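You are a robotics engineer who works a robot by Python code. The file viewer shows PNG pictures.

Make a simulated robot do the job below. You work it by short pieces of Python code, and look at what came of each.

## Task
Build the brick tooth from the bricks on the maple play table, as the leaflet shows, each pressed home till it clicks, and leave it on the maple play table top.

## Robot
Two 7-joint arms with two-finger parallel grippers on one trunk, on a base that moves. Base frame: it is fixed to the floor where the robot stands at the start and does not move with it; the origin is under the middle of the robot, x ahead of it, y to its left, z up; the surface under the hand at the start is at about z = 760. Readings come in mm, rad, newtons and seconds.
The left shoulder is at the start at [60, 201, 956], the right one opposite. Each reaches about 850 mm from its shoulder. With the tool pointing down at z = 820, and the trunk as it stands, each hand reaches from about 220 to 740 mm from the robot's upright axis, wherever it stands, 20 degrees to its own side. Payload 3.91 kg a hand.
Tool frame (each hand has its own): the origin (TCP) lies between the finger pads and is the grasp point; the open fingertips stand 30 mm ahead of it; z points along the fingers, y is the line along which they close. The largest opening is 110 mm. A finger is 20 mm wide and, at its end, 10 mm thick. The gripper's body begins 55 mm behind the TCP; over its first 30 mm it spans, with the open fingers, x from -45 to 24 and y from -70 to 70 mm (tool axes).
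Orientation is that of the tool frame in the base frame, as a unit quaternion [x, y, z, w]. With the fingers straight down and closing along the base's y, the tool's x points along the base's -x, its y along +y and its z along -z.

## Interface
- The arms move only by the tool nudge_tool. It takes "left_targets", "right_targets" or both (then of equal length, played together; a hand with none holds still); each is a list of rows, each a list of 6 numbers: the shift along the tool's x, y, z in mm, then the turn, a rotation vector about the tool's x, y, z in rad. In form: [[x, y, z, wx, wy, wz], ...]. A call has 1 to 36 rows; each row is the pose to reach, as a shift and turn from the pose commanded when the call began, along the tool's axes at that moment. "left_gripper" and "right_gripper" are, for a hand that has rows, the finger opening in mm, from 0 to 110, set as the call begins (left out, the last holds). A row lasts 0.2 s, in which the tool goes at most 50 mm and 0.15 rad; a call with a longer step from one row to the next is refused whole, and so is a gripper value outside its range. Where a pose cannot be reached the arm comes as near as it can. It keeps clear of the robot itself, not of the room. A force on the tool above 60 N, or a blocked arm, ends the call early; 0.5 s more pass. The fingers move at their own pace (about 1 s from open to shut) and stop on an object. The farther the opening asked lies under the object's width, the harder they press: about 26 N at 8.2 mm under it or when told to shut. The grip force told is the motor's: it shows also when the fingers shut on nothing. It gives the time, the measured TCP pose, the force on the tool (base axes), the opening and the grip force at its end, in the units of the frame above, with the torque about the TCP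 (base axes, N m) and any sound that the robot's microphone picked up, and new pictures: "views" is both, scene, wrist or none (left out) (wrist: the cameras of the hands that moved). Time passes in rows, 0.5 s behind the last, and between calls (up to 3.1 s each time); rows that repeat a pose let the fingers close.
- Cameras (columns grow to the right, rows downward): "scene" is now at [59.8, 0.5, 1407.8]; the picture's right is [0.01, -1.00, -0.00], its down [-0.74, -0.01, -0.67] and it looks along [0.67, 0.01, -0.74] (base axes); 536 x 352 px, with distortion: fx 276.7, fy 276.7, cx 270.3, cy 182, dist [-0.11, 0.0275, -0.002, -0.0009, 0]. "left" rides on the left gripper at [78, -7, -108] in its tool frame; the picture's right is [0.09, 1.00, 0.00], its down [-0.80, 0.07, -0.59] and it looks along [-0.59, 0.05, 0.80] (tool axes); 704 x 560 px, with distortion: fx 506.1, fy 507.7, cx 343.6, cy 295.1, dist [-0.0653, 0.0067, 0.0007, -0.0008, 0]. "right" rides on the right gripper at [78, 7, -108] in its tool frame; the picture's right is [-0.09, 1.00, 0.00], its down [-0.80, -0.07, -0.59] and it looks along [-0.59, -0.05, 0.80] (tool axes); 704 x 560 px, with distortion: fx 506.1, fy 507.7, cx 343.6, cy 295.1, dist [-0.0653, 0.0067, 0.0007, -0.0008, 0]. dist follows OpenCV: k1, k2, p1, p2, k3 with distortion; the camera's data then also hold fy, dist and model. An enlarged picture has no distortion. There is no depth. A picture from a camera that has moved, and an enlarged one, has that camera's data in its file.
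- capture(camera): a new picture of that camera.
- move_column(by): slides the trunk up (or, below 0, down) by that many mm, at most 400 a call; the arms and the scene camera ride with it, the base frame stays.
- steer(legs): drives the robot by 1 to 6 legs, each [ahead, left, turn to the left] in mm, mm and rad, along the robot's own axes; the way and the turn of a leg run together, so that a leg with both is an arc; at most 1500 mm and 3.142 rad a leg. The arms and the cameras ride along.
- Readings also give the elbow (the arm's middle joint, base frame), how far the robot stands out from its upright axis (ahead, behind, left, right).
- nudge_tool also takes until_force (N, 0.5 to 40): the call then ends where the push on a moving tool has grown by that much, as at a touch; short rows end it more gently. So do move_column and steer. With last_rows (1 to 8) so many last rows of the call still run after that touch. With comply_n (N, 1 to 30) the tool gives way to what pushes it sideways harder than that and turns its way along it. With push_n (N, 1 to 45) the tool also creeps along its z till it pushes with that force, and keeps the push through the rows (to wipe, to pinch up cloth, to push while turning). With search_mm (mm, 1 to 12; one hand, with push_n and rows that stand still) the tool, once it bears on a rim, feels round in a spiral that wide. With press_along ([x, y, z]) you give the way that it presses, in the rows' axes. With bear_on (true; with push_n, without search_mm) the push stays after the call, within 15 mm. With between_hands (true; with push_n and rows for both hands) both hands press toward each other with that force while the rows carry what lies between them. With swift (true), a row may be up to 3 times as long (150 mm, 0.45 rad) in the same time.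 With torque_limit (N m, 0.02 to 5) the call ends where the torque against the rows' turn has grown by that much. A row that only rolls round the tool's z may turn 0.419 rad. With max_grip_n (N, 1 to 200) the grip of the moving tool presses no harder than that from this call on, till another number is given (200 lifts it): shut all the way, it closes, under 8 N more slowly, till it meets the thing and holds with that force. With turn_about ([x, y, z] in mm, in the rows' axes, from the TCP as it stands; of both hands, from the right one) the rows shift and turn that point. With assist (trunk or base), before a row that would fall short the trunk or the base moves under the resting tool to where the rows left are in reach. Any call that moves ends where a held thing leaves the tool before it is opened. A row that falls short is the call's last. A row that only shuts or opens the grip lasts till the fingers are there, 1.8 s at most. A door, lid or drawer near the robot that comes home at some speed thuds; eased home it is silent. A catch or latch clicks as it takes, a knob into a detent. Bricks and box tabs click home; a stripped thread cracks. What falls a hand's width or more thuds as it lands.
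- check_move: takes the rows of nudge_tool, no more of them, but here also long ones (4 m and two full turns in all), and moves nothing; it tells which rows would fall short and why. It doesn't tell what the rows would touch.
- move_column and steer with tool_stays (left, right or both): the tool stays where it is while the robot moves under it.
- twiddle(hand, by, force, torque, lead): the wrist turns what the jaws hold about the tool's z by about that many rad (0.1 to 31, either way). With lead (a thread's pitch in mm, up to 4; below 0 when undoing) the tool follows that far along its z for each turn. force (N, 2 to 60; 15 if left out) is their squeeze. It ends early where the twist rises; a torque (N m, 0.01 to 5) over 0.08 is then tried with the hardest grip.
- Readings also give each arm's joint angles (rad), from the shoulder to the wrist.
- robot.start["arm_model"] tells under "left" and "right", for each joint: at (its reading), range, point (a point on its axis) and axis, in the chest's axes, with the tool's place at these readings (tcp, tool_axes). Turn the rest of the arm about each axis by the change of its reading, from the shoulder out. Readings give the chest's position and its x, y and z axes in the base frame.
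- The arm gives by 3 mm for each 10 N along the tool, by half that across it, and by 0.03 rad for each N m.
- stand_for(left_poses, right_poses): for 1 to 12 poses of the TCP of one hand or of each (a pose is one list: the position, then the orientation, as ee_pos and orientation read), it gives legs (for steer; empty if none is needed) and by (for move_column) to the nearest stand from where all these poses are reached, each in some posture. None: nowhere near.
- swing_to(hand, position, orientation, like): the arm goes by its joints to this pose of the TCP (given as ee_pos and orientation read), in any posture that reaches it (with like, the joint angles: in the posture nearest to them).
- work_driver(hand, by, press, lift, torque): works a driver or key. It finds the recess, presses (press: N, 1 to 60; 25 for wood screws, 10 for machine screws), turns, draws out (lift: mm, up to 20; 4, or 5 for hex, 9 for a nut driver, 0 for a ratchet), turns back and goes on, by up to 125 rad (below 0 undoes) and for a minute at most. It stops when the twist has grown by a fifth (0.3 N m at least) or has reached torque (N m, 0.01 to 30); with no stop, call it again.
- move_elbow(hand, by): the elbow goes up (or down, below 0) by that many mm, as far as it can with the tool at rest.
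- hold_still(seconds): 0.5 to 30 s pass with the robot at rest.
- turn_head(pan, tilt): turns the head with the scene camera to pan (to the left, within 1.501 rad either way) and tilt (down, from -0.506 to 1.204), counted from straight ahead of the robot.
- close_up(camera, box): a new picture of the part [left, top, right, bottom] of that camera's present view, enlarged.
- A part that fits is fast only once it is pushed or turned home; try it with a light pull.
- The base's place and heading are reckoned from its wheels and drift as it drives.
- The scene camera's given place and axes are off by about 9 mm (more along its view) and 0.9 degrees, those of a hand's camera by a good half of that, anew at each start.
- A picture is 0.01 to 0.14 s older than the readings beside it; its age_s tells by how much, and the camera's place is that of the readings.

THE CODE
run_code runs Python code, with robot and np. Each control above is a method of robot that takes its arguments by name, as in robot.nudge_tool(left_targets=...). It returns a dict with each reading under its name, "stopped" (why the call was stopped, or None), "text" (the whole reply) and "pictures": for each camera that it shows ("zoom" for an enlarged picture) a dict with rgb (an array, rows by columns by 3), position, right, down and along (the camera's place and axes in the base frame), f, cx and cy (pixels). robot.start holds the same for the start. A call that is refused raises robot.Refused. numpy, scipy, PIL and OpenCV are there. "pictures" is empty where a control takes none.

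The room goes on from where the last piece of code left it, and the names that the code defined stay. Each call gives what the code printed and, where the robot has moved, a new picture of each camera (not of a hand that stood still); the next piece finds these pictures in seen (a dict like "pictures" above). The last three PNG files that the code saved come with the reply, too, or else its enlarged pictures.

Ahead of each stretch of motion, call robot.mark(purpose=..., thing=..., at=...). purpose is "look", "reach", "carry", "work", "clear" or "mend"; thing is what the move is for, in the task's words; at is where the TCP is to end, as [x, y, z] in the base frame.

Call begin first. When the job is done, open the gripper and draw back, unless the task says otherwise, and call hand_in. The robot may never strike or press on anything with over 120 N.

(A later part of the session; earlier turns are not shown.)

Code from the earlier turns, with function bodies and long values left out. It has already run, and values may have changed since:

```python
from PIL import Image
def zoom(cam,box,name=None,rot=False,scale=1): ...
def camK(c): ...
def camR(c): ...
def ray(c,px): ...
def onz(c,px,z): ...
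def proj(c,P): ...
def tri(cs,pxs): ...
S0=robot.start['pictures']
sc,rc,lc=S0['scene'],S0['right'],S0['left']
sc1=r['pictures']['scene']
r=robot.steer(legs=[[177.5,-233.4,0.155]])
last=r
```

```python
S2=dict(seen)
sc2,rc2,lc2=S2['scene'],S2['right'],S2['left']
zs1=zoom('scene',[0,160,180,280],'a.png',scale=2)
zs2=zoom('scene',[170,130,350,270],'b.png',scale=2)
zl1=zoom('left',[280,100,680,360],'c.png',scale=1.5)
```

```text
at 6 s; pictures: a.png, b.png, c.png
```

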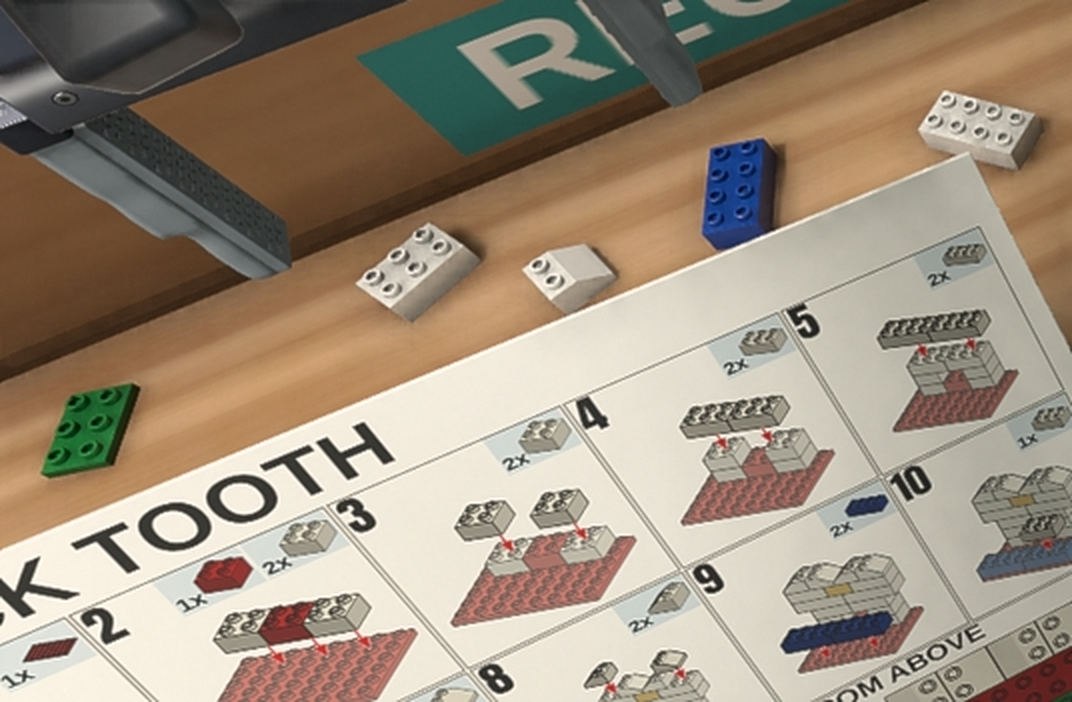

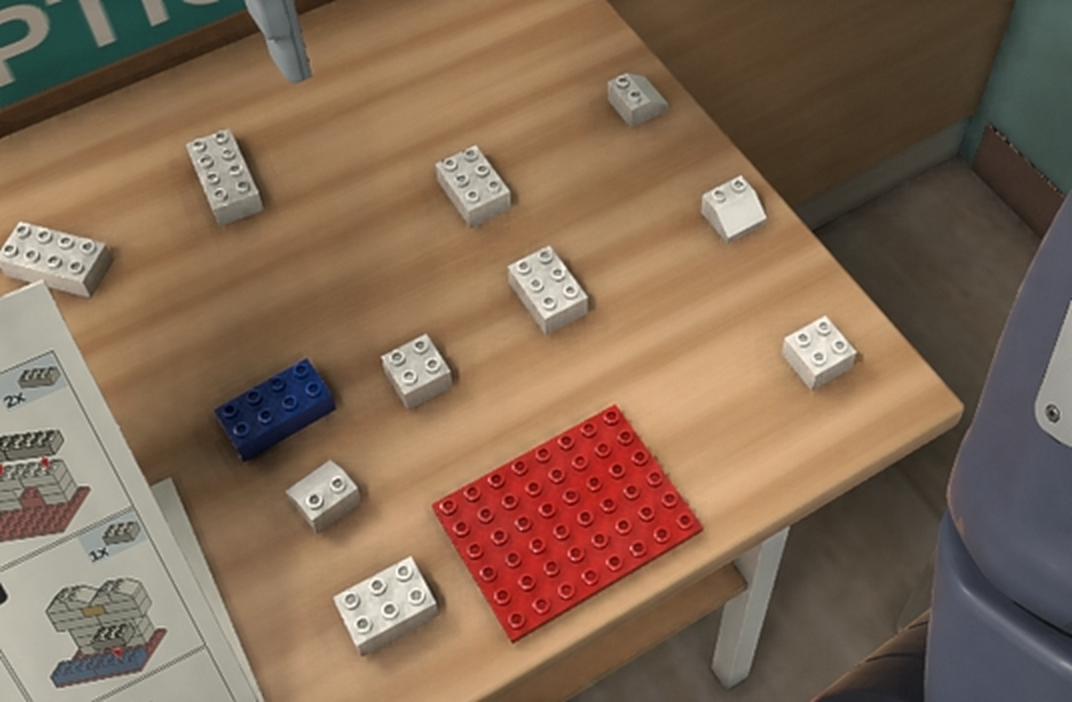

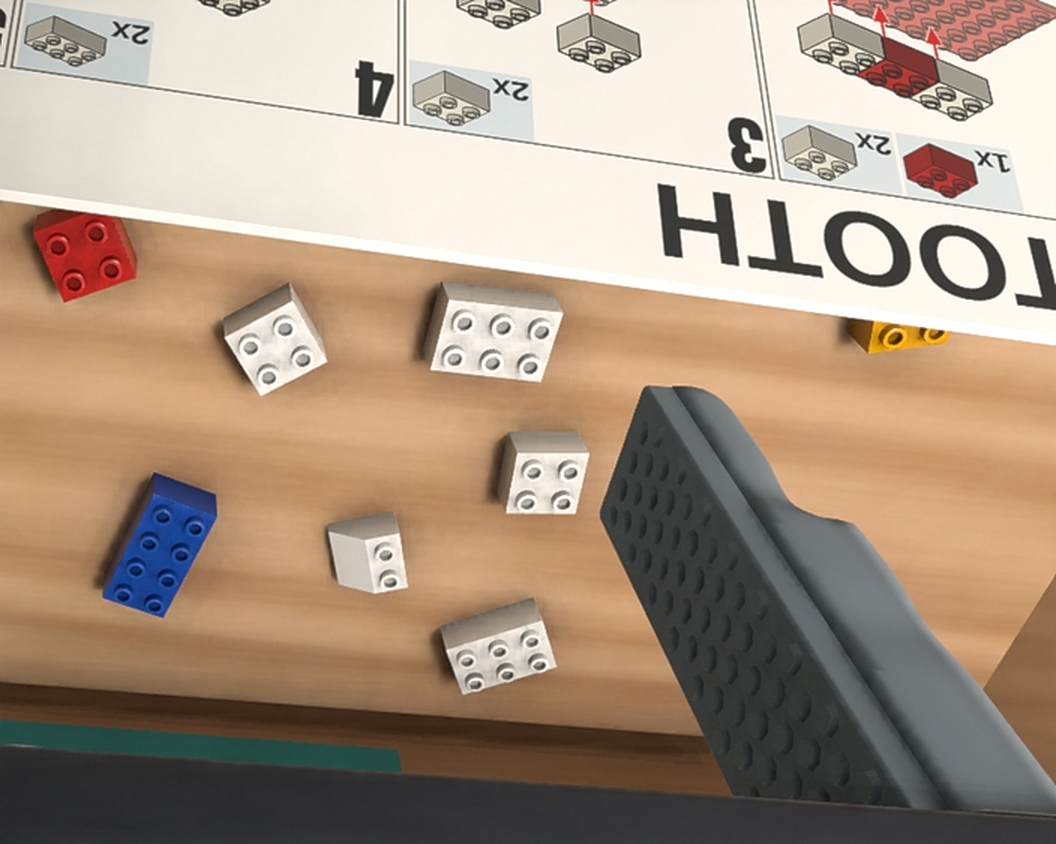

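```python
L=dict(red=(314,162),W3=(387,196),T4=(472,196),W4=(492,250),S4=(428,281),B2=(342,277),T5=(476,319),ora=(628,187),F2=(220,245),W1=(35,44))
for k,p in L.items(): print(k,onz(lc2,[p],784)[0])
print()
Rr=dict(red=(665,148),F1=(424,271),T3=(272,194),T2=(254,82),W1=(375,60),B1=(481,80),S2=(90,95))
for k,p in Rr.items(): print(k,onz(rc2,[p],784)[0])
print()
for k,p in dict(green=(88,428),T5=(408,262),S4=(562,270),B2=(733,183),F2=(977,117)).items(): print(k,onz(zs1,[np.array(p)/2],784)[0])
for k,p in dict(F1=(220,166),T3=(471,172),T2=(546,279),S3=(633,90),S2=(733,195),W2=(821,341),W1=(415,361),B1=(272,399),S1=(324,487),T1=(382,594)).items(): print(k,onz(zs2,[np.array(p)/2],784)[0])
print('leaf top right',tri([lc2,sc2],[(92,113),(161,187)]))
print('leaf top edge',onz(lc2,[(92,116),(400,155),(700,200)],1005))
print('table back',onz(rc2,[(163,366),(570,342)],760),onz(lc2,[(660,325),(250,327)],760))
print('stand',onz(rc2,[(562,64),(700,66)],762))
print('counter',onz(sc2,[(0,158),(160,97),(310,50)],1100))
```

```text
red [717.55 -40.03 784.  ]
W3 [735.54  40.39 784.  ]
T4 [714.28 125.72 784.  ]
W4 [769.69 172.03 784.  ]
S4 [826.21 116.58 784.  ]
B2 [844.33  19.   784.  ]
T5 [865.58 192.57 784.  ]
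ora [664.04 280.56 784.  ]
F2 [ 834.69 -121.15  784.  ]
W1 [ 665.52 -303.89  784.  ]

red [717.41 -52.57 784.  ]
F1 [ 862.09 -249.66  784.  ]
T3 [ 786.43 -402.67  784.  ]
T2 [ 687.91 -415.71  784.  ]
W1 [ 665.21 -319.09  784.  ]
B1 [ 674.29 -231.33  784.  ]
S2 [ 704.45 -553.19  784.  ]

green [831.76 341.2  784.  ]
T5 [878.14 187.7  784.  ]
S4 [838.22 106.11 784.  ]
B2 [862.98  10.76 784.  ]
F2 [ 855.95 -132.21  784.  ]
F1 [ 880.18 -250.19  784.  ]
T3 [ 809.29 -405.84  784.  ]
T2 [ 707.72 -420.09  784.  ]
S3 [ 835.41 -537.47  784.  ]
S2 [ 722.85 -560.88  784.  ]
W2 [ 598.37 -560.1   784.  ]
W1 [ 681.95 -323.27  784.  ]
B1 [ 689.87 -235.33  784.  ]
S1 [ 621.61 -247.79  784.  ]
T1 [ 546.96 -258.97  784.  ]
leaf top right (array([ 630.67, -162.97, 1016.17]), [array([-8.8,  9.5]), array([-0.6,  2.9])])
leaf top edge [[ 630.93 -163.16 1005.  ]
 [ 614.72   -4.3  1005.  ]
 [ 596.63  170.91 1005.  ]]
table back [[1037.72 -546.7   760.  ]
 [ 968.36  -49.89  760.  ]] [[834.1  450.08 760.  ]
 [964.32 -74.65 760.  ]]
stand [[ 660.33 -158.68  762.  ]
 [ 650.24  -36.09  762.  ]]
counter [[ 775.57  129.44 1100.  ]
 [ 828.73 -220.45 1100.  ]
 [ 877.76 -640.63 1100.  ]]
at 6 s; pictures: none, as the robot has not moved
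```

```python
print({k:v for k,v in last.items() if k not in('text','pictures')})
print(repr(rc2['position'].tolist()),rc2['right'].tolist(),rc2['along'].tolist())
print([m for m in dir(robot) if not m.startswith('_')])
zoom('scene',[0,10,300,210],'a.png',scale=2)
zoom('right',[500,0,704,200],'b.png',scale=1.3)
zoom('left',[100,280,560,400],'c.png',scale=1.5)
```

```text
{'stopped': None, 'time_s': 5.5, 'left_ee_pos': [603.1, -34.8, 1152.7], 'left_orientation': [-0.075, 0.997, 0.0, -0.001], 'left_force': [-0.5, -0.6, 0.0], 'left_wrist_torque': [-0.01, 0.01, -0.01], 'left_gripper_width': 110.1, 'left_gripper_force': 0.0, 'left_joint angles': [-0.464, 0.316, -0.007, 1.466, -0.311, 1.524, 0.497], 'left_elbow': [308.3, 70.1, 1374.3], 'right_ee_pos': [661.5, -345.3, 1105.0], 'right_orientation': [-0.075, 0.997, 0.002, -0.001], 'right_force': [0.3, 0.6, -0.3], 'right_wrist_torque': [0.0, 0.04, 0.0], 'right_gripper_width': 109.9, 'right_gripper_force': 0.1, 'right_joint angles': [-0.117, 0.276, 0.154, 1.581, -0.384, 1.4, 0.354], 'right_elbow': [389.7, -496.6, 1367.7], 'trunk travel left (down, up)': [-500.0, 90.0], 'robot x, y, heading': [196.0, -219.3, 0.147], 'stands out': [490.0, 287.0, 340.0, 375.0], 'chest position': [198.2, -218.2, 1055.4], 'chest axes': [[0.9886, 0.1505, -0.0018], [-0.1505, 0.9886, 0.0003], [0.0019, -0.0001, 1.0]], 'head pan, tilt': [-0.548, 0.949]}
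[583.1, -350.5, 1213.8] [-0.0625, 0.998, 0.0027] [0.5898, 0.0392, -0.8066]
['Refused', 'start']
at 6 s; pictures: a.png, b.png, c.png
```

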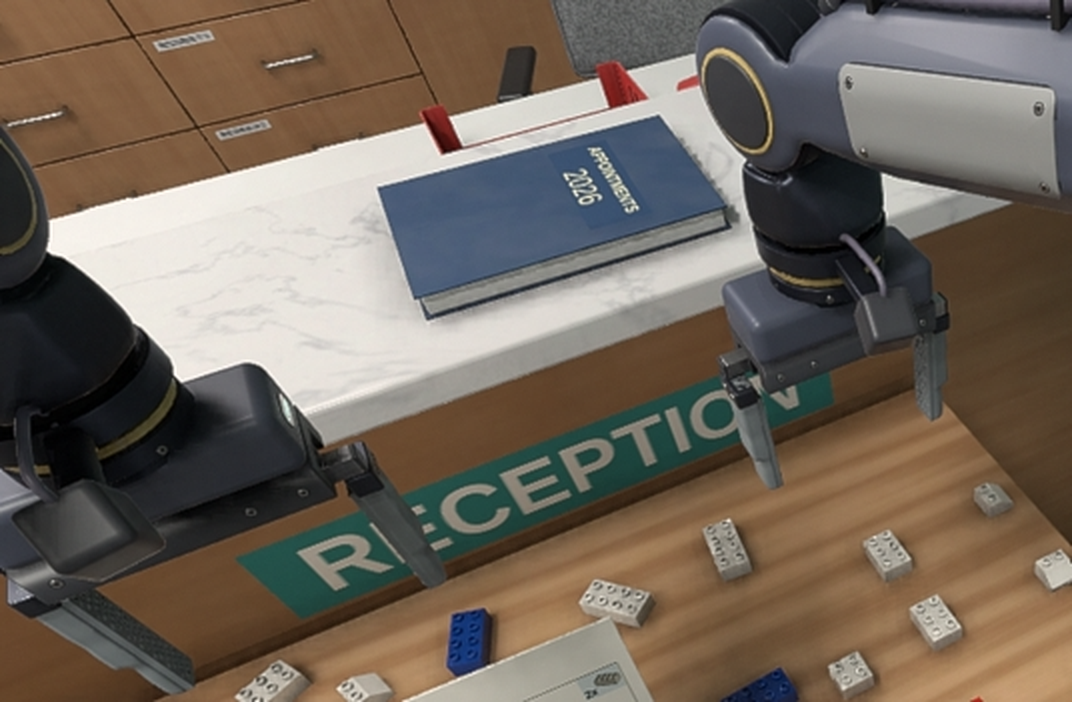

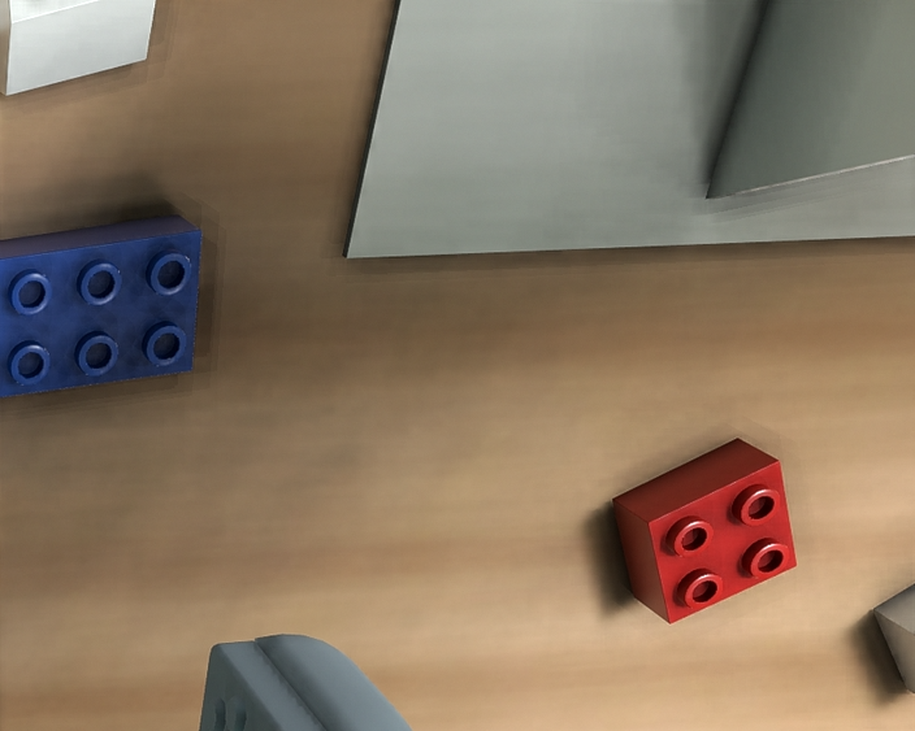

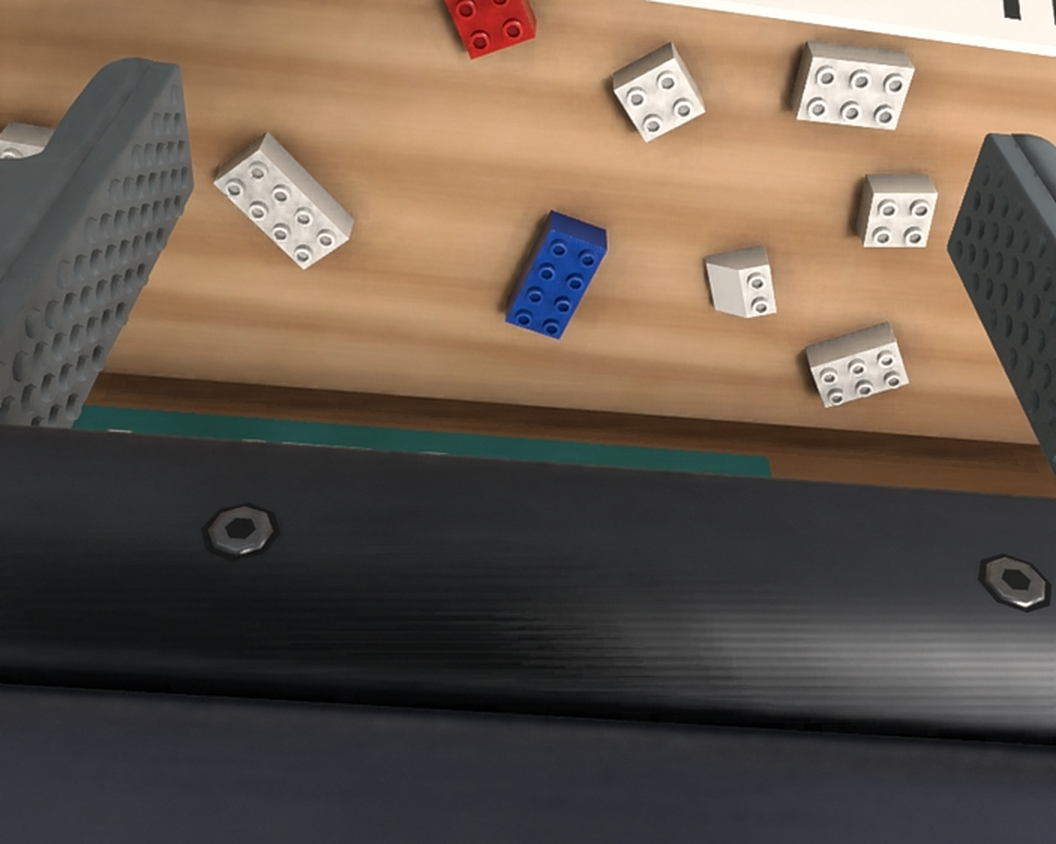

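```python
print('book L',tri([sc,sc2],[(304,39),(106,96)]))
print('book R',tri([sc,sc2],[(381,37),(200,66)]))
print('sign TL',tri([sc,sc2],[(226,96),(56,168)]))
print('sign TL',tri([sc1,sc2],[(63,104),(56,168)]))
print('sign BL',tri([lc2,sc2],[(436,357),(71,186)]))
print('leaf TR',tri([sc,sc2],[(339,110),(161,187)]),tri([sc1,sc2],[(184,76),(161,187)]))
print('leaf BR',tri([sc,sc2],[(339,221),(210,283)]))
for z in (1000,1030,1060):
    print(z,'sc0 edge',onz(sc,[(250,57),(330,54),(0,80)],z), 'sc2 edge',onz(sc2,[(90,126),(160,99),(290,55)],z))
Image.fromarray(sc['rgb']).resize((1608,1056),Image.LANCZOS).save('a.png')
Image.fromarray(sc2['rgb']).resize((1608,1056),Image.LANCZOS).save('b.png')
```

```text
book L (array([ 897.24,  -94.01, 1100.11]), [array([0.7, 1.3]), array([-1.5, -1.1])])
book R (array([ 928.72, -335.36, 1099.73]), [array([1.2, 1.9]), array([-2.1, -1.7])])
sign TL (array([967.43, 168.2 , 867.39]), [array([0.8, 1.2]), array([-1.6, -0.9])])
sign TL (array([959.72, 162.97, 870.95]), [array([0.8, 0.4]), array([-0.8, -0.3])])
sign BL (array([914.24, 147.95, 815.82]), [array([-4.2,  2.3]), array([-1.1,  1.5])])
leaf TR (array([ 630.99, -164.6 , 1030.47]), [array([1.2, 1.6]), array([-2.1, -1.3])]) (array([ 628.48, -166.93, 1028.82]), [array([0.5, 0.2]), array([-0.5, -0.2])])
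leaf BR (array([ 481.67, -184.82,  780.47]), [array([0.5, 0.5]), array([-0.6, -0.4])])
1000 sc0 edge [[1010.26   78.28 1000.  ]
 [1042.97 -204.76 1000.  ]
 [ 890.42  937.62 1000.  ]] sc2 edge [[ 932.77  -10.02 1000.  ]
 [ 966.51 -210.67 1000.  ]
 [1032.72 -658.38 1000.  ]]
1030 sc0 edge [[ 940.34   72.56 1030.  ]
 [ 970.64 -189.66 1030.  ]
 [ 829.31  868.68 1030.  ]] sc2 edge [[ 891.18  -24.7  1030.  ]
 [ 922.88 -213.26 1030.  ]
 [ 985.11 -634.   1030.  ]]
1060 sc0 edge [[ 870.42   66.84 1060.  ]
 [ 898.32 -174.56 1060.  ]
 [ 768.21  799.74 1060.  ]] sc2 edge [[ 849.59  -39.37 1060.  ]
 [ 879.26 -215.85 1060.  ]
 [ 937.5  -609.62 1060.  ]]
at 6 s; pictures: a.png, b.png
```

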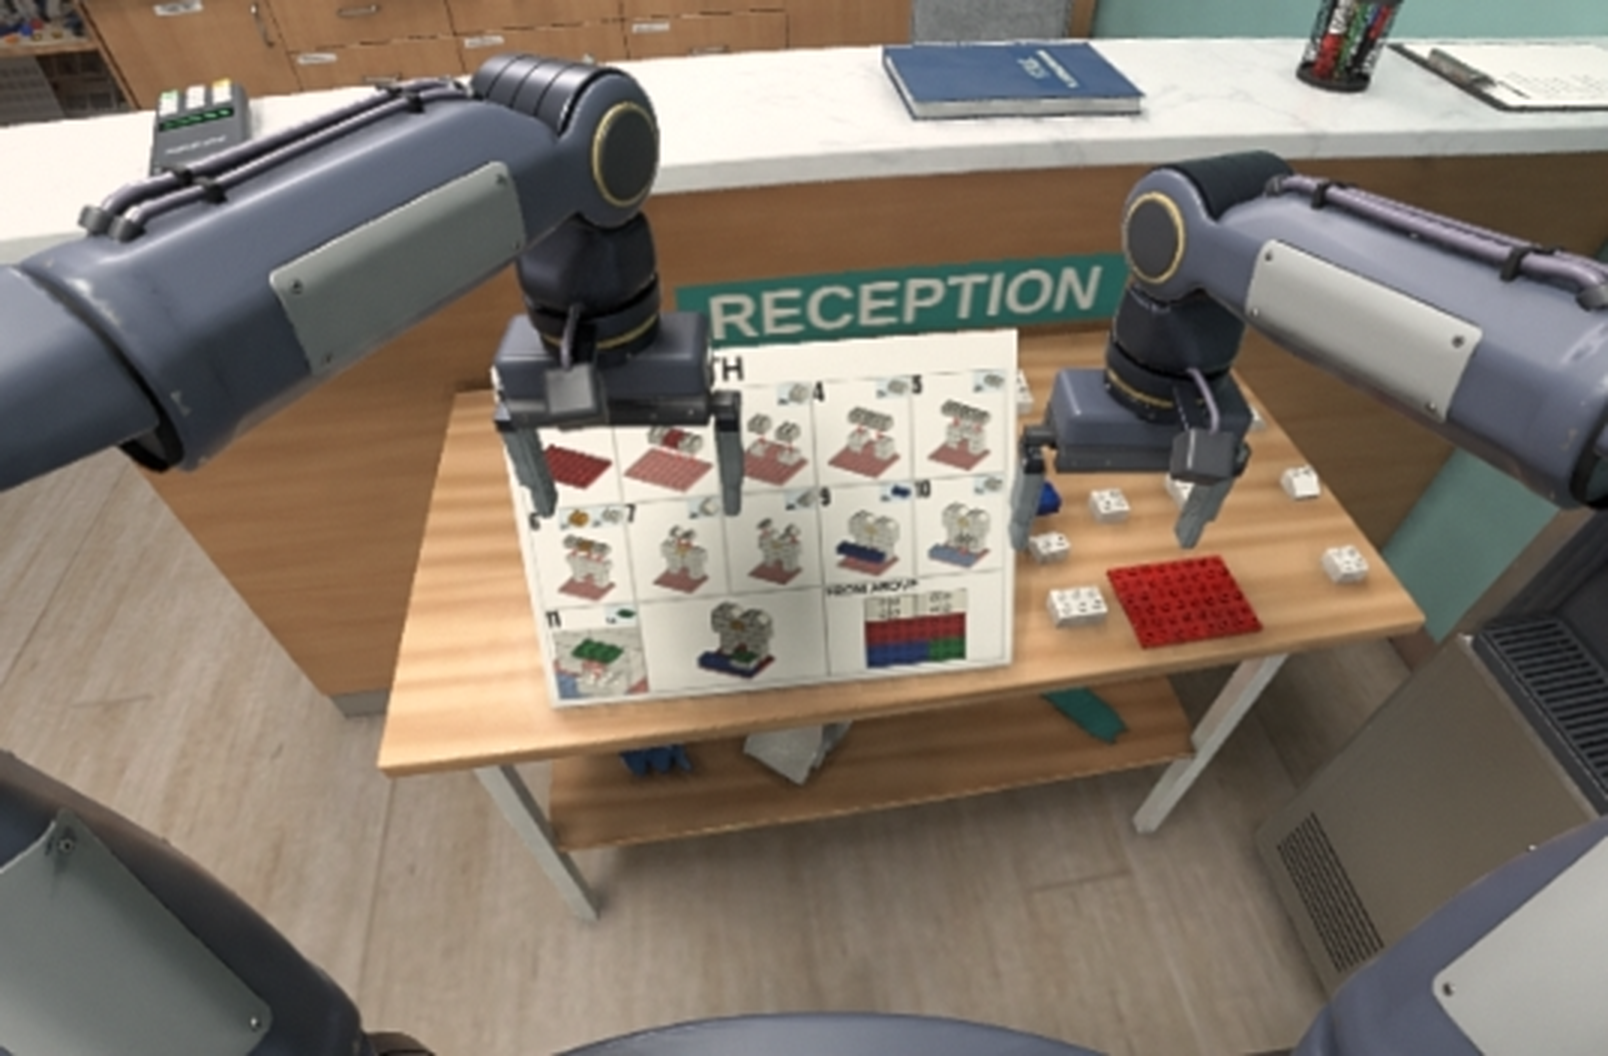

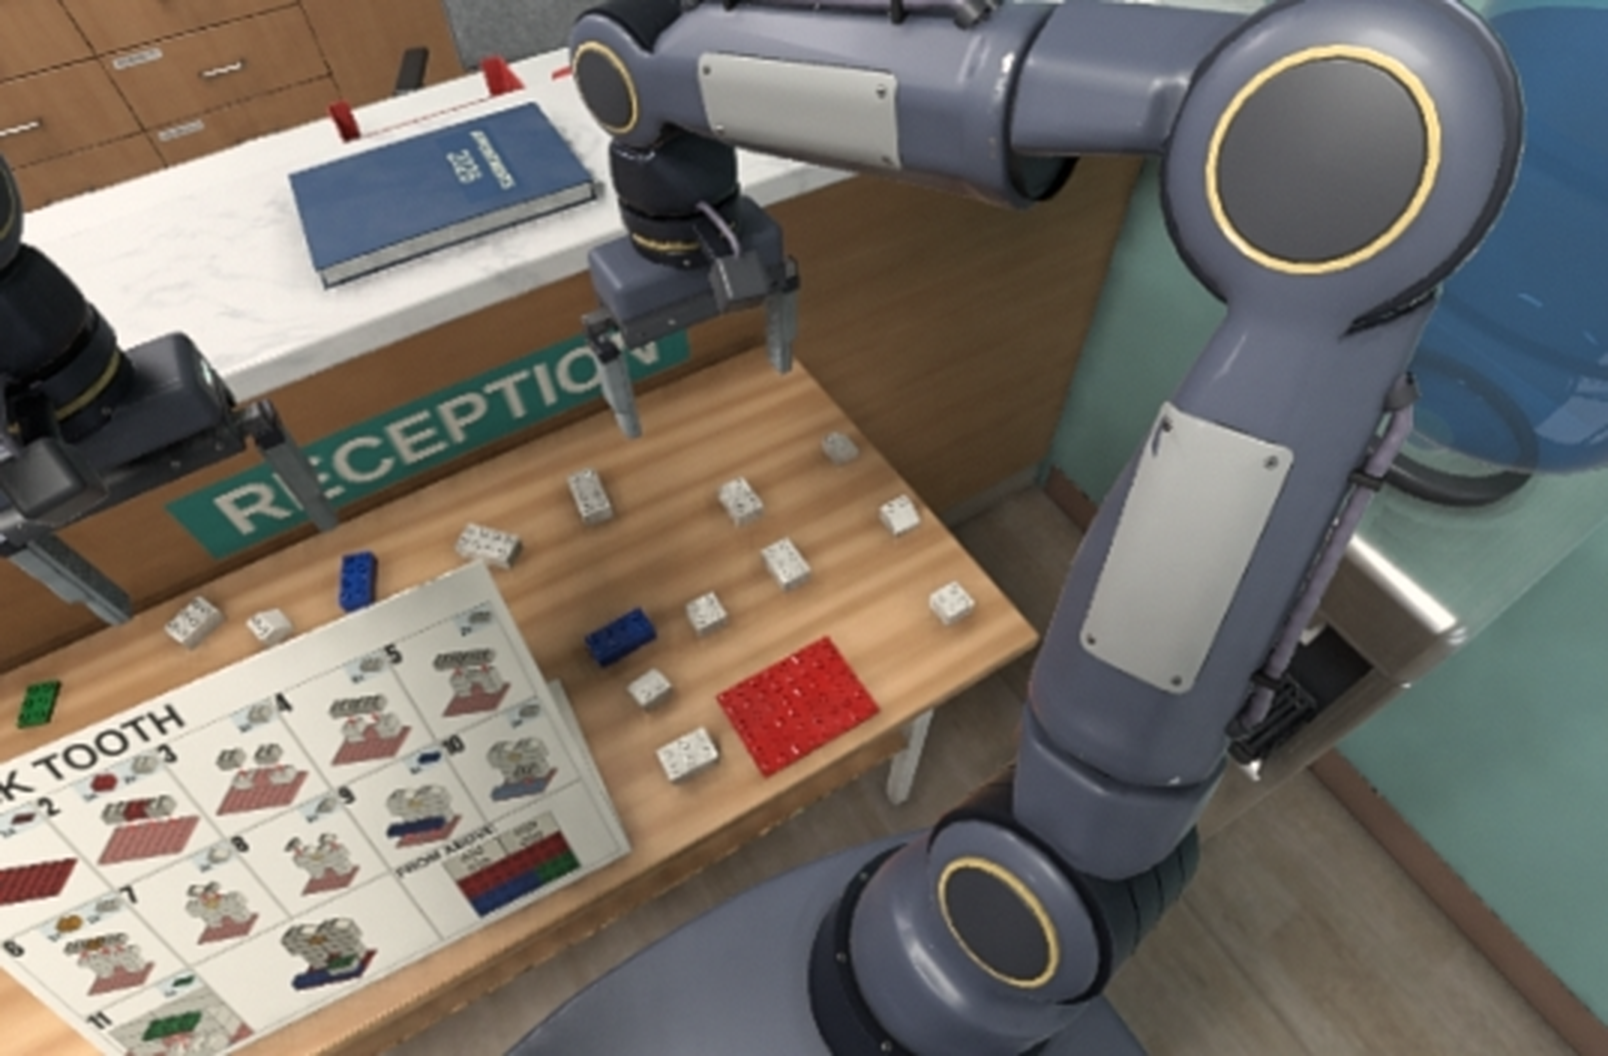

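```python
def zoomat(cam,P,half,c=None):
    c=c or CUR[cam]
    p=proj(c,P)[0]
    H,W=c['rgb'].shape[:2]
    hx=half; hy=half*H/W
    x0=int(round(min(max(p[0]-hx,0),W-2*hx))); y0=int(round(min(max(p[1]-hy,0),H-2*hy)))
    return robot.close_up(camera=cam,box=[x0,y0,int(x0+2*hx),int(y0+2*hy)])['pictures']['zoom']
CUR=dict(S2)
za=zoomat('right',[665,-319,780],60); zb=zoomat('right',[704,-553,780],60); zc=zoomat('scene',[560,-375,765],45)
zd=zoomat('scene',[832,341,770],45)
Image.fromarray(np.hstack([za['rgb'],zb['rgb']])).save('a.png')
Image.fromarray(np.hstack([zc['rgb'],zd['rgb']])).resize((1608,528),Image.LANCZOS).save('b.png')
print(za['f'],zc['f'])
```

```text
2852.1 1616.0
at 6 s; pictures: a.png, b.png
```

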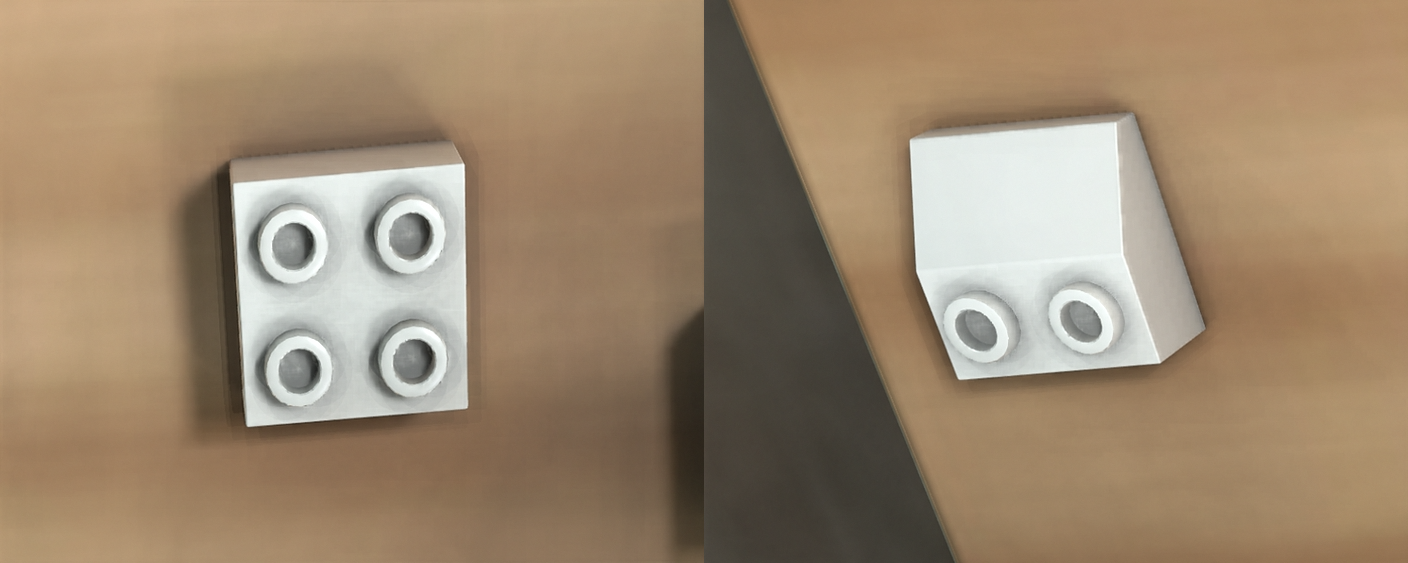

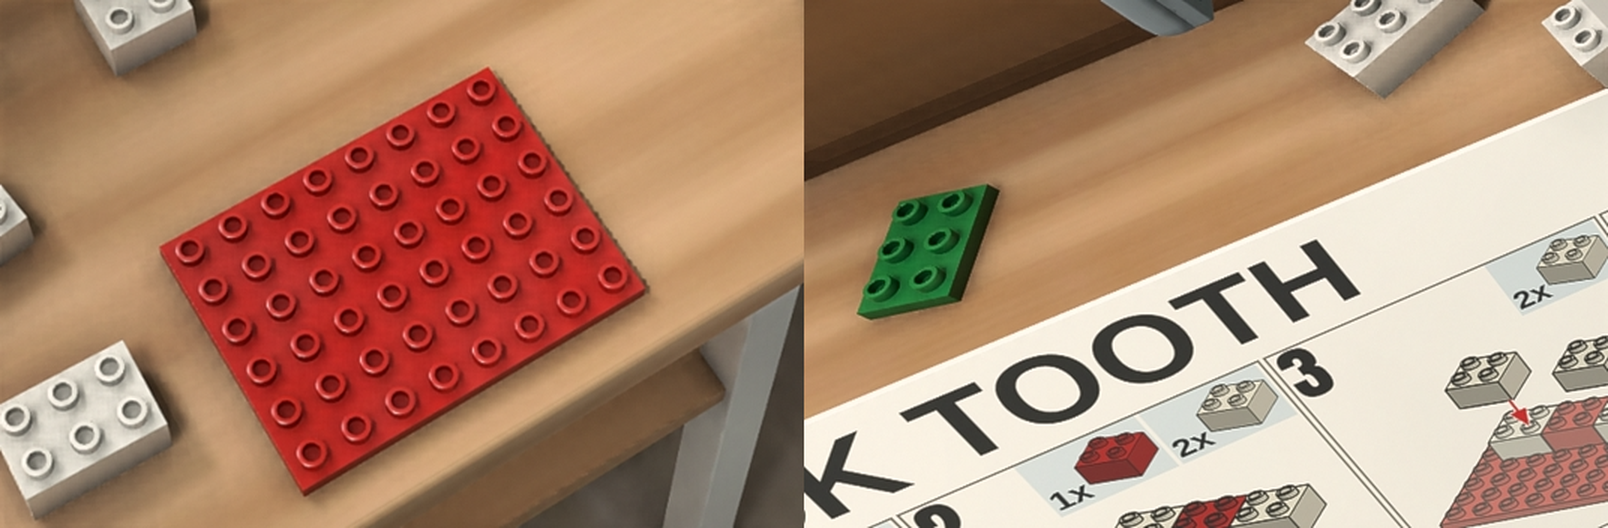

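```python
lib=r'''
import numpy as np, cv2
from PIL import Image
from scipy.spatial.transform import Rotation as Rot
from scipy.optimize import least_squares
from scipy.ndimage import map_coordinates
DIM=dict(ro=4.75,ri=2.85,hs=4.0,H=19.2,Hp=6.4,Hb=6.4,lip=4.0,gap=0.1)
CORR=dict(scene=np.zeros(6),left=np.zeros(6),right=np.zeros(6))
def T_(R=None,t=None):
    T=np.eye(4)
    if R is not None:T[:3,:3]=R
    if t is not None:T[:3,3]=t
    return T
def inv(T): return T_(T[:3,:3].T,-T[:3,:3].T@T[:3,3])
def ex(v): return T_(Rot.from_rotvec(v[3:6]).as_matrix(),v[:3])
def lg(T): return np.r_[T[:3,3],Rot.from_matrix(T[:3,:3]).as_rotvec()]
def Rz(a): return Rot.from_rotvec([0,0,a]).as_matrix()
def Ry(a): return Rot.from_rotvec([0,a,0]).as_matrix()
def Rx(a): return Rot.from_rotvec([a,0,0]).as_matrix()
def P4(x,y,z,a): return T_(Rz(a),[x,y,z])
def yawof(T): return np.arctan2(T[1,0],T[0,0])
def ap(T,P): return np.asarray(P,float)@T[:3,:3].T+T[:3,3]
def Trep(c):
    R=np.array([c['right'],c['down'],c['along']],float).T
    u,s,vt=np.linalg.svd(R); return T_(u@vt,c['position'])
def Tcam(c): return Trep(c)@ex(CORR[c['cam']])
def pj(c,Q):
    x=Q[:,0]/Q[:,2];y=Q[:,1]/Q[:,2]
    d=c.get('dist')
    if d is not None:
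        r2=x*x+y*y;k=1+d[0]*r2+d[1]*r2*r2
        x,y=x*k+2*d[2]*x*y+d[3]*(r2+2*x*x),y*k+d[2]*(r2+2*y*y)+2*d[3]*x*y
    return np.c_[c['f']*x+c['cx'],c.get('fy',c['f'])*y+c['cy']]
def pw(c,P): return pj(c,ap(inv(Tcam(c)),np.reshape(P,(-1,3))))
def rayc(c,px):
    K=np.array([[c['f'],0,c['cx']],[0,c.get('fy',c['f']),c['cy']],[0,0,1.]])
    p=cv2.undistortPointsIter(np.array(px,float).reshape(-1,1,2),K,np.array(c.get('dist',np.zeros(5)),float),None,None,(3,50,1e-9)).reshape(-1,2)
    v=np.c_[p,np.ones(len(p))]; return v/np.linalg.norm(v,axis=1)[:,None]
def atz(c,px,z):
    T=Tcam(c);v=rayc(c,px)@T[:3,:3].T;o=T[:3,3]
    return o+v*((z-o[2])/v[:,2])[:,None]
KINDS={'22':(2,2,'H'),'23':(3,2,'H'),'24':(4,2,'H'),'sl':(2,2,'H'),'pl':(3,2,'Hp'),'base':(8,6,'Hb')}
def studs(kind):
    nx,ny,h=KINDS[kind]
    s=[((i-(nx-1)/2)*16,(j-(ny-1)/2)*16) for i in range(nx) for j in range(ny)]
    if kind=='sl': s=[p for p in s if p[0]<0]
    return np.array(s)
def model(kind,D=None,nc=16,step=3.):
    D=D or DIM
    nx,ny,h=KINDS[kind];H=D[h];a=nx*8-D['gap'];b=ny*8-D['gap']
    P=[];Tg=[];lab=[]
    th=(np.arange(nc)+.5)*2*np.pi/nc
    for s in studs(kind):
        for r,l in((D['ro'],0),(D['ri'],1)):
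            P.append(np.c_[s[0]+r*np.cos(th),s[1]+r*np.sin(th),np.full(nc,H+D['hs'])]);Tg.append(np.c_[-np.sin(th),np.cos(th),0*th]);lab+=[l]*nc
    def line(p,q,l,n):
        p=np.array(p,float);q=np.array(q,float);t=(np.arange(n)+.5)/n*0.9+0.05
        P.append(p+t[:,None]*(q-p));Tg.append(np.tile((q-p)/np.linalg.norm(q-p),(n,1)));lab.extend([l]*n)
    na=int(nx*16/step);nb=int(ny*16/step)
    if kind=='sl':
        L=D['lip']
        for y in(-b,b):
            line((-a,y,H),(0,y,H),2,5);line((0,y,H),(a,y,L),5,7);line((-a,y,0),(-a,y,H),3,6)
        line((-a,-b,H),(-a,b,H),2,nb);line((a,-b,L),(a,b,L),5,nb)
    else:
        for y in(-b,b): line((-a,y,H),(a,y,H),2,na)
        for x in(-a,a):
            line((x,-b,H),(x,b,H),2,nb)
            if h=='H':
                for y in(-b,b): line((x,y,0),(x,y,H),3,6)
    for y in(-b,b): line((-a,y,0),(a,y,0),4,na)
    for x in(-a,a): line((x,-b,0),(x,b,0),4,nb)
    return np.vstack(P),np.vstack(Tg),np.array(lab)
def solids(kind,T,stud=True):
    nx,ny,h=KINDS[kind];H=DIM[h];a=nx*8-.35;b=ny*8-.35
    out=[]
    if kind=='sl':
        out.append((T,(-a,-b,.2),(0,b,H-.2)))
        for k in range(4): out.append((T,(k*4,-b,.2),(min(a,k*4+4),b,H-.3-(H-DIM['lip'])*(k+1)/4)))
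    else: out.append((T,(-a,-b,.2),(a,b,H-.2)))
    if stud:
        for s in studs(kind): out.append((T,(s[0]-4.6,s[1]-4.6,H),(s[0]+4.6,s[1]+4.6,H+DIM['hs']-.3)))
    return out
def hidden(o,P,occ):
    h=np.zeros(len(P),bool)
    for T,lo,hi in occ:
        Ti=inv(T);p=ap(Ti,P);d=ap(Ti,o)-p
        d=np.where(np.abs(d)<1e-9,1e-9,d)
        t1=(np.array(lo)-p)/d;t2=(np.array(hi)-p)/d
        tn=np.minimum(t1,t2).max(1);tf=np.maximum(t1,t2).min(1)
        h|=(tn<tf)&(tf>0)&(tn<1)
    return h
def handocc(Tt,w):
    o=[(Tt,(-47,-72,-150),(26,72,-53))]
    for s in(-1,1):
        ys=sorted([s*(w/2-1.2),s*(w/2+12)]);o.append((Tt,(-11.5,ys[0],-60),(11.5,ys[1],31.5)))
        ys=sorted([s*(w/2-1.2),s*(w/2+21)]);o.append((Tt,(-12.5,ys[0],-60),(12.5,ys[1],5)))
    return o
def grads(c,sig):
    g=c.setdefault('_g',{})
    k=round(sig,1)
    if k not in g:
        im=np.sqrt(c['rgb'].astype(np.float32)/255+0.01)
        im=cv2.GaussianBlur(im,(0,0),k)
        g[k]=(cv2.Sobel(im,cv2.CV_32F,1,0,ksize=3)/8,cv2.Sobel(im,cv2.CV_32F,0,1,ksize=3)/8)
    return g[k]
def samp(im,p):
    sh=p.shape[:-1];q=p.reshape(-1,2).astype(np.float32)
    n=len(q);m=(-n)%256
    q=np.vstack([q,np.zeros((m,2),np.float32)]).reshape(-1,256,2)
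    return cv2.remap(im,q,None,cv2.INTER_LINEAR,borderMode=cv2.BORDER_CONSTANT).reshape(-1,3)[:n].reshape(*sh,3)
def resp(c,sig,p,n):
    gx,gy=grads(c,sig)
    return np.linalg.norm(samp(gx,p)*n[...,0:1]+samp(gy,p)*n[...,1:2],axis=-1)
def visible(c,kind,T,occ,labs):
    P,Tg,lab=model(kind);Tc=Tcam(c);W=ap(T,P)
    ok=~hidden(Tc[:3,3],W,solids(kind,T,kind!='base')+list(occ))&np.isin(lab,labs)
    Q=ap(inv(Tc),W);p=pj(c,Q);H,Wd=c['rgb'].shape[:2]
    ok&=(Q[:,2]>20)&(p[:,0]>6)&(p[:,0]<Wd-7)&(p[:,1]>6)&(p[:,1]<H-7)
    return np.where(ok)[0],P,Tg,lab
def pn(c,M,P,Tg):
    p=pj(c,ap(M,P));t=pj(c,ap(M,P+.1*Tg))-p
    n=np.c_[-t[:,1],t[:,0]];return p,n/(np.linalg.norm(n,axis=1)[:,None]+1e-12)
def scale(c,T): return c['f']/max(ap(inv(Tcam(c)),T[:3,3])[2],50)
def coarse(c,kind,T,rng=8,arng=.15,occ=(),labs=(0,1,2,3,5),st=1.0):
    idx,P,Tg,lab=visible(c,kind,T,occ,labs)
    if len(idx)>300: idx=idx[np.random.RandomState(0).choice(len(idx),300,replace=False)]
    P=P[idx];Tg=Tg[idx];Ci=inv(Tcam(c));s=scale(c,T);sig=max(.8,.5*st*s)
    g=np.arange(-rng,rng+.01,st);G=np.array([(a,b,0) for a in g for b in g])
    best=(-1,T);da=st/max(np.abs(P[:,:2]).max(),16)
    na=int(arng/da)
    for a in np.arange(-na,na+1)*da:
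        Ta=T@P4(0,0,0,a);M=Ci@Ta;p,n=pn(c,M,P,Tg)
        Q=ap(M,P)[None]+(G@M[:3,:3].T)[:,None]
        pp=pj(c,Q.reshape(-1,3)).reshape(len(G),len(P),2)
        r=np.sqrt(resp(c,sig,pp,np.broadcast_to(n,pp.shape))).mean(1);k=r.argmax()
        if r[k]>best[0]: best=(r[k],Ta@P4(*G[k],0))
    return best[1]
def measure(c,kind,T,occ=(),labs=(0,1,2,3,5),rmm=1.0):
    idx,P,Tg,lab=visible(c,kind,T,occ,labs)
    if len(idx)<5: return None
    p,n=pn(c,inv(Tcam(c))@T,P[idx],Tg[idx]);s=scale(c,T)
    R=max(rmm*s,1.5);o=np.linspace(-R,R,25)
    pp=p[:,None]+o[None,:,None]*n[:,None]
    r=resp(c,max(.7,min(.1*s,1.5)),pp,np.broadcast_to(n[:,None],pp.shape))
    pk=(r[:,1:-1]>r[:,:-2])&(r[:,1:-1]>=r[:,2:])
    sc=np.where(pk,r[:,1:-1]*np.exp(-.5*(o[1:-1]/(.8*R))**2),0);k=sc.argmax(1)+1;i=np.arange(len(k))
    a,b,d=r[i,k-1],r[i,k],r[i,k+1]
    off=o[k]+(o[1]-o[0])*np.clip(.5*(a-d)/(a-2*b+d-1e-12),-1,1)
    ok=(sc.max(1)>0)&(b>0.003)
    w=np.clip(b/0.015,0.2,1)
    return dict(c=c,kind=kind,idx=idx[ok],P=P[idx][ok],p=(p+off[:,None]*n)[ok],n=n[ok],w=w[ok],lab=lab[idx][ok],s=s)
def resid(m,M,P=None):
    return ((pj(m['c'],ap(M,m['P'] if P is None else P))-m['p'])*m['n']).sum(1)/m['s']
def fit(cs,parts,T,sig=(50,50,0,0,0,1),occ=(),labs=(0,1,2,3,5),radii=(1.3,.8,.5),selfocc=True):
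    """parts: list of (kind,Trel). sig: prior sigma per dof in the object's frame (0 = fixed)"""
    if isinstance(cs,dict):cs=[cs]
    if isinstance(parts,str):parts=[(parts,np.eye(4))]
    T0=T.copy();sig=np.array(sig,float);fr=sig>0;x=np.zeros(fr.sum())
    def full(x):
        v=np.zeros(6);v[fr]=x;return T0@ex(v)
    for rmm in radii:
        T=full(x);ms=[]
        for c in cs:
            for i,(k,Tr) in enumerate(parts):
                oc=list(occ)+list(c.get('occ',[]))
                for j,(k2,T2) in enumerate(parts):
                    if j!=i and k2!='base': oc+=[(a,np.array(b)-[.6,.6,.1],np.array(d)+[.6,.6,.1]) for a,b,d in solids(k2,T@T2,False)]
                m=measure(c,k,T@Tr,oc,labs,rmm)
                if m is not None and len(m['P'])>3: m['Tr']=Tr;m['Ci']=inv(Tcam(c));m['part']=i;ms.append(m)
        if not ms: return T,[],9
        def f(x):
            T=full(x)
            return np.concatenate([resid(m,m['Ci']@T@m['Tr'])*m['w'] for m in ms]+[.3*x/sig[fr]])
        x=least_squares(f,x,loss='soft_l1',f_scale=.12,x_scale=np.array([1,1,1,.03,.03,.03])[fr]).x
    T=full(x);r=np.concatenate([resid(m,m['Ci']@T@m['Tr']) for m in ms])
    return T,ms,(round(float(np.median(np.abs(r))),3),len(r))
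def draw(c,items,sc=1,im=None):
    if im is None: im=cv2.resize(c['rgb'],None,fx=sc,fy=sc,interpolation=cv2.INTER_CUBIC)
    for kind,T,occ,col in items:
        idx,P,Tg,lab=visible(c,kind,T,list(occ)+list(c.get('occ',[])),(0,1,2,3,4,5))
        for q in pw(c,ap(T,P[idx])): cv2.circle(im,(int(((q[0]+.5)*sc-.5)*16),int(((q[1]+.5)*sc-.5)*16)),18,col,-1,cv2.LINE_AA,4)
    return im
def sheet(ims,name,cols=3,w=520):
    ims=[cv2.resize(i,(w,int(w*i.shape[0]/i.shape[1])),interpolation=cv2.INTER_AREA) for i in ims]
    h=max(i.shape[0] for i in ims);rows=(len(ims)+cols-1)//cols
    S=np.zeros((rows*h,cols*w,3),np.uint8)
    for k,i in enumerate(ims): S[k//cols*h:k//cols*h+i.shape[0],k%cols*w:k%cols*w+w]=i
    Image.fromarray(S).save(name)
'''
open('lib.py','w').write(lib); exec(lib)
for d in (S0,S2):
    for k in d: d[k]['cam']=k
sc1['cam']='scene'
def zat(cam,P,half):
    c=CUR[cam]; c['cam']=cam
    p=pw(c,P)[0]; H,W=c['rgb'].shape[:2]; hx=half; hy=half*H/W
    x0=int(round(min(max(p[0]-hx,0),W-2*hx))); y0=int(round(min(max(p[1]-hy,0),H-2*hy)))
    z=robot.close_up(camera=cam,box=[x0,y0,int(x0+2*hx),int(y0+2*hy)])['pictures']['zoom']; z['cam']=cam
    return z
KIND=dict(W1='22',W2='22',W3='22',W4='22',red='22',ora='22',T1='23',T2='23',T3='23',T4='23',T5='23',F1='24',F2='24',B1='24',B2='24',S1='sl',S2='sl',S3='sl',S4='sl',green='pl',base='base')
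d2r=np.pi/180
init={'right':dict(red=(717.4,-52.6,30),F1=(862,-250,3),T3=(786,-403,8),T2=(688,-416,8),W1=(665,-319,8),B1=(674,-231,100),S2=(700,-553,188)),
'left':dict(red=(717.5,-40,30),W3=(735.5,40,40),T4=(714,126,100),W4=(770,172,12),S4=(826,110,-75),B2=(844,19,-10),T5=(866,193,118),F2=(835,-121,55),W1=(665.5,-304,8)),
'scene':dict(green=(826,336,-35),T5=(878,188,118),S4=(838,102,-75),B2=(863,11,-10),F2=(856,-132,55),F1=(880,-250,3),T3=(809,-406,8),T2=(708,-420,8),S3=(835,-543,-80),S2=(718,-561,188),W2=(598,-560,8),W1=(682,-323,8),B1=(690,-235,100),S1=(627,-246,15),T1=(547,-259,100),base=(568,-377,99))}
import time;t0=time.time()
V2={};ims={k:[] for k in init}
for cam in init:
    for nm,(x,y,a) in init[cam].items():
        k=KIND[nm];T=P4(x,y,760,a*d2r)
        z=zat(cam,[x,y,775],60 if cam!='scene' else 45)
        T=coarse(z,k,T,rng=10,arng=.3,st=1.25)
        T,ms,q=fit(z,k,T)
        V2[cam,nm]=(z,T,ms)
        print(cam,nm,T[:3,3],round(yawof(T)/d2r,1),q)
        im=draw(z,[(k,T,[],(0,255,0))]); p=pw(z,ap(T,[0,0,10]))[0].astype(int); h=int(scale(z,T)*(45 if k!='base' else 85))
        im=np.pad(im,((h,h),(h,h),(0,0)))[p[1]:p[1]+2*h,p[0]:p[0]+2*h]
        ims[cam].append(im)
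sheet(ims['right']+ims['left'],'a.png',4,380);sheet(ims['scene'],'b.png',4,380)
print(time.time()-t0)
```

```text
right red [719.44 -45.69 760.  ] 33.9 (0.123, 186)
right F1 [ 867.97 -247.96  760.  ] 2.6 (0.113, 336)
right T3 [ 790.83 -403.08  760.  ] 8.0 (0.106, 262)
right T2 [ 690.68 -417.15  760.  ] 8.0 (0.107, 262)
right W1 [ 666.6  -318.41  760.  ] 8.1 (0.092, 187)
right B1 [ 676.02 -229.64  760.  ] 101.3 (0.102, 329)
right S2 [ 700.62 -559.14  760.  ] -171.5 (0.147, 112)
left red [719.29 -40.99 760.  ] 33.8 (0.182, 164)
left W3 [740.17  42.88 760.  ] 44.5 (0.187, 184)
left T4 [715.59 128.71 760.  ] 96.6 (0.198, 248)
left W4 [773.59 176.47 760.  ] 13.2 (0.17, 176)
left S4 [834.49 115.67 760.  ] -62.8 (0.147, 105)
left B2 [852.25  20.46 760.  ] -9.1 (0.199, 280)
left T5 [870.48 195.46 760.  ] 126.3 (0.184, 235)
left F2 [ 840.68 -120.33  760.  ] 50.0 (0.19, 292)
left W1 [ 667.83 -307.74  760.  ] 8.1 (0.199, 178)
scene green [838.48 335.42 760.  ] -36.2 (0.282, 151)
scene T5 [880.97 190.04 760.  ] 127.4 (0.139, 248)
scene S4 [845.62 109.   760.  ] -62.1 (0.137, 104)
scene B2 [866.43  12.88 760.  ] -8.3 (0.165, 320)
scene F2 [ 857.3  -130.11  760.  ] 50.7 (0.139, 315)
scene F1 [ 882.71 -250.32  760.  ] 3.4 (0.151, 320)
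scene T3 [ 808.9  -405.81  760.  ] 8.9 (0.126, 252)
scene T2 [ 709.18 -421.05  760.  ] 8.9 (0.122, 257)
scene S3 [ 840.98 -543.67  760.  ] -80.6 (0.203, 103)
scene S2 [ 721.52 -562.28  760.  ] -170.2 (0.169, 96)
scene W2 [ 598.77 -560.24  760.  ] 8.9 (0.114, 174)
scene W1 [ 683.37 -323.09  760.  ] 8.8 (0.119, 181)
scene B1 [ 691.12 -234.74  760.  ] 102.3 (0.124, 329)
scene S1 [ 626.91 -245.51  760.  ] 17.3 (0.123, 112)
scene T1 [ 545.58 -258.99  760.  ] 97.5 (0.137, 257)
scene base [ 557.29 -372.29  760.  ] 98.9 (0.23, 1496)
35.58149003982544
at 6 s; pictures: a.png, b.png
```

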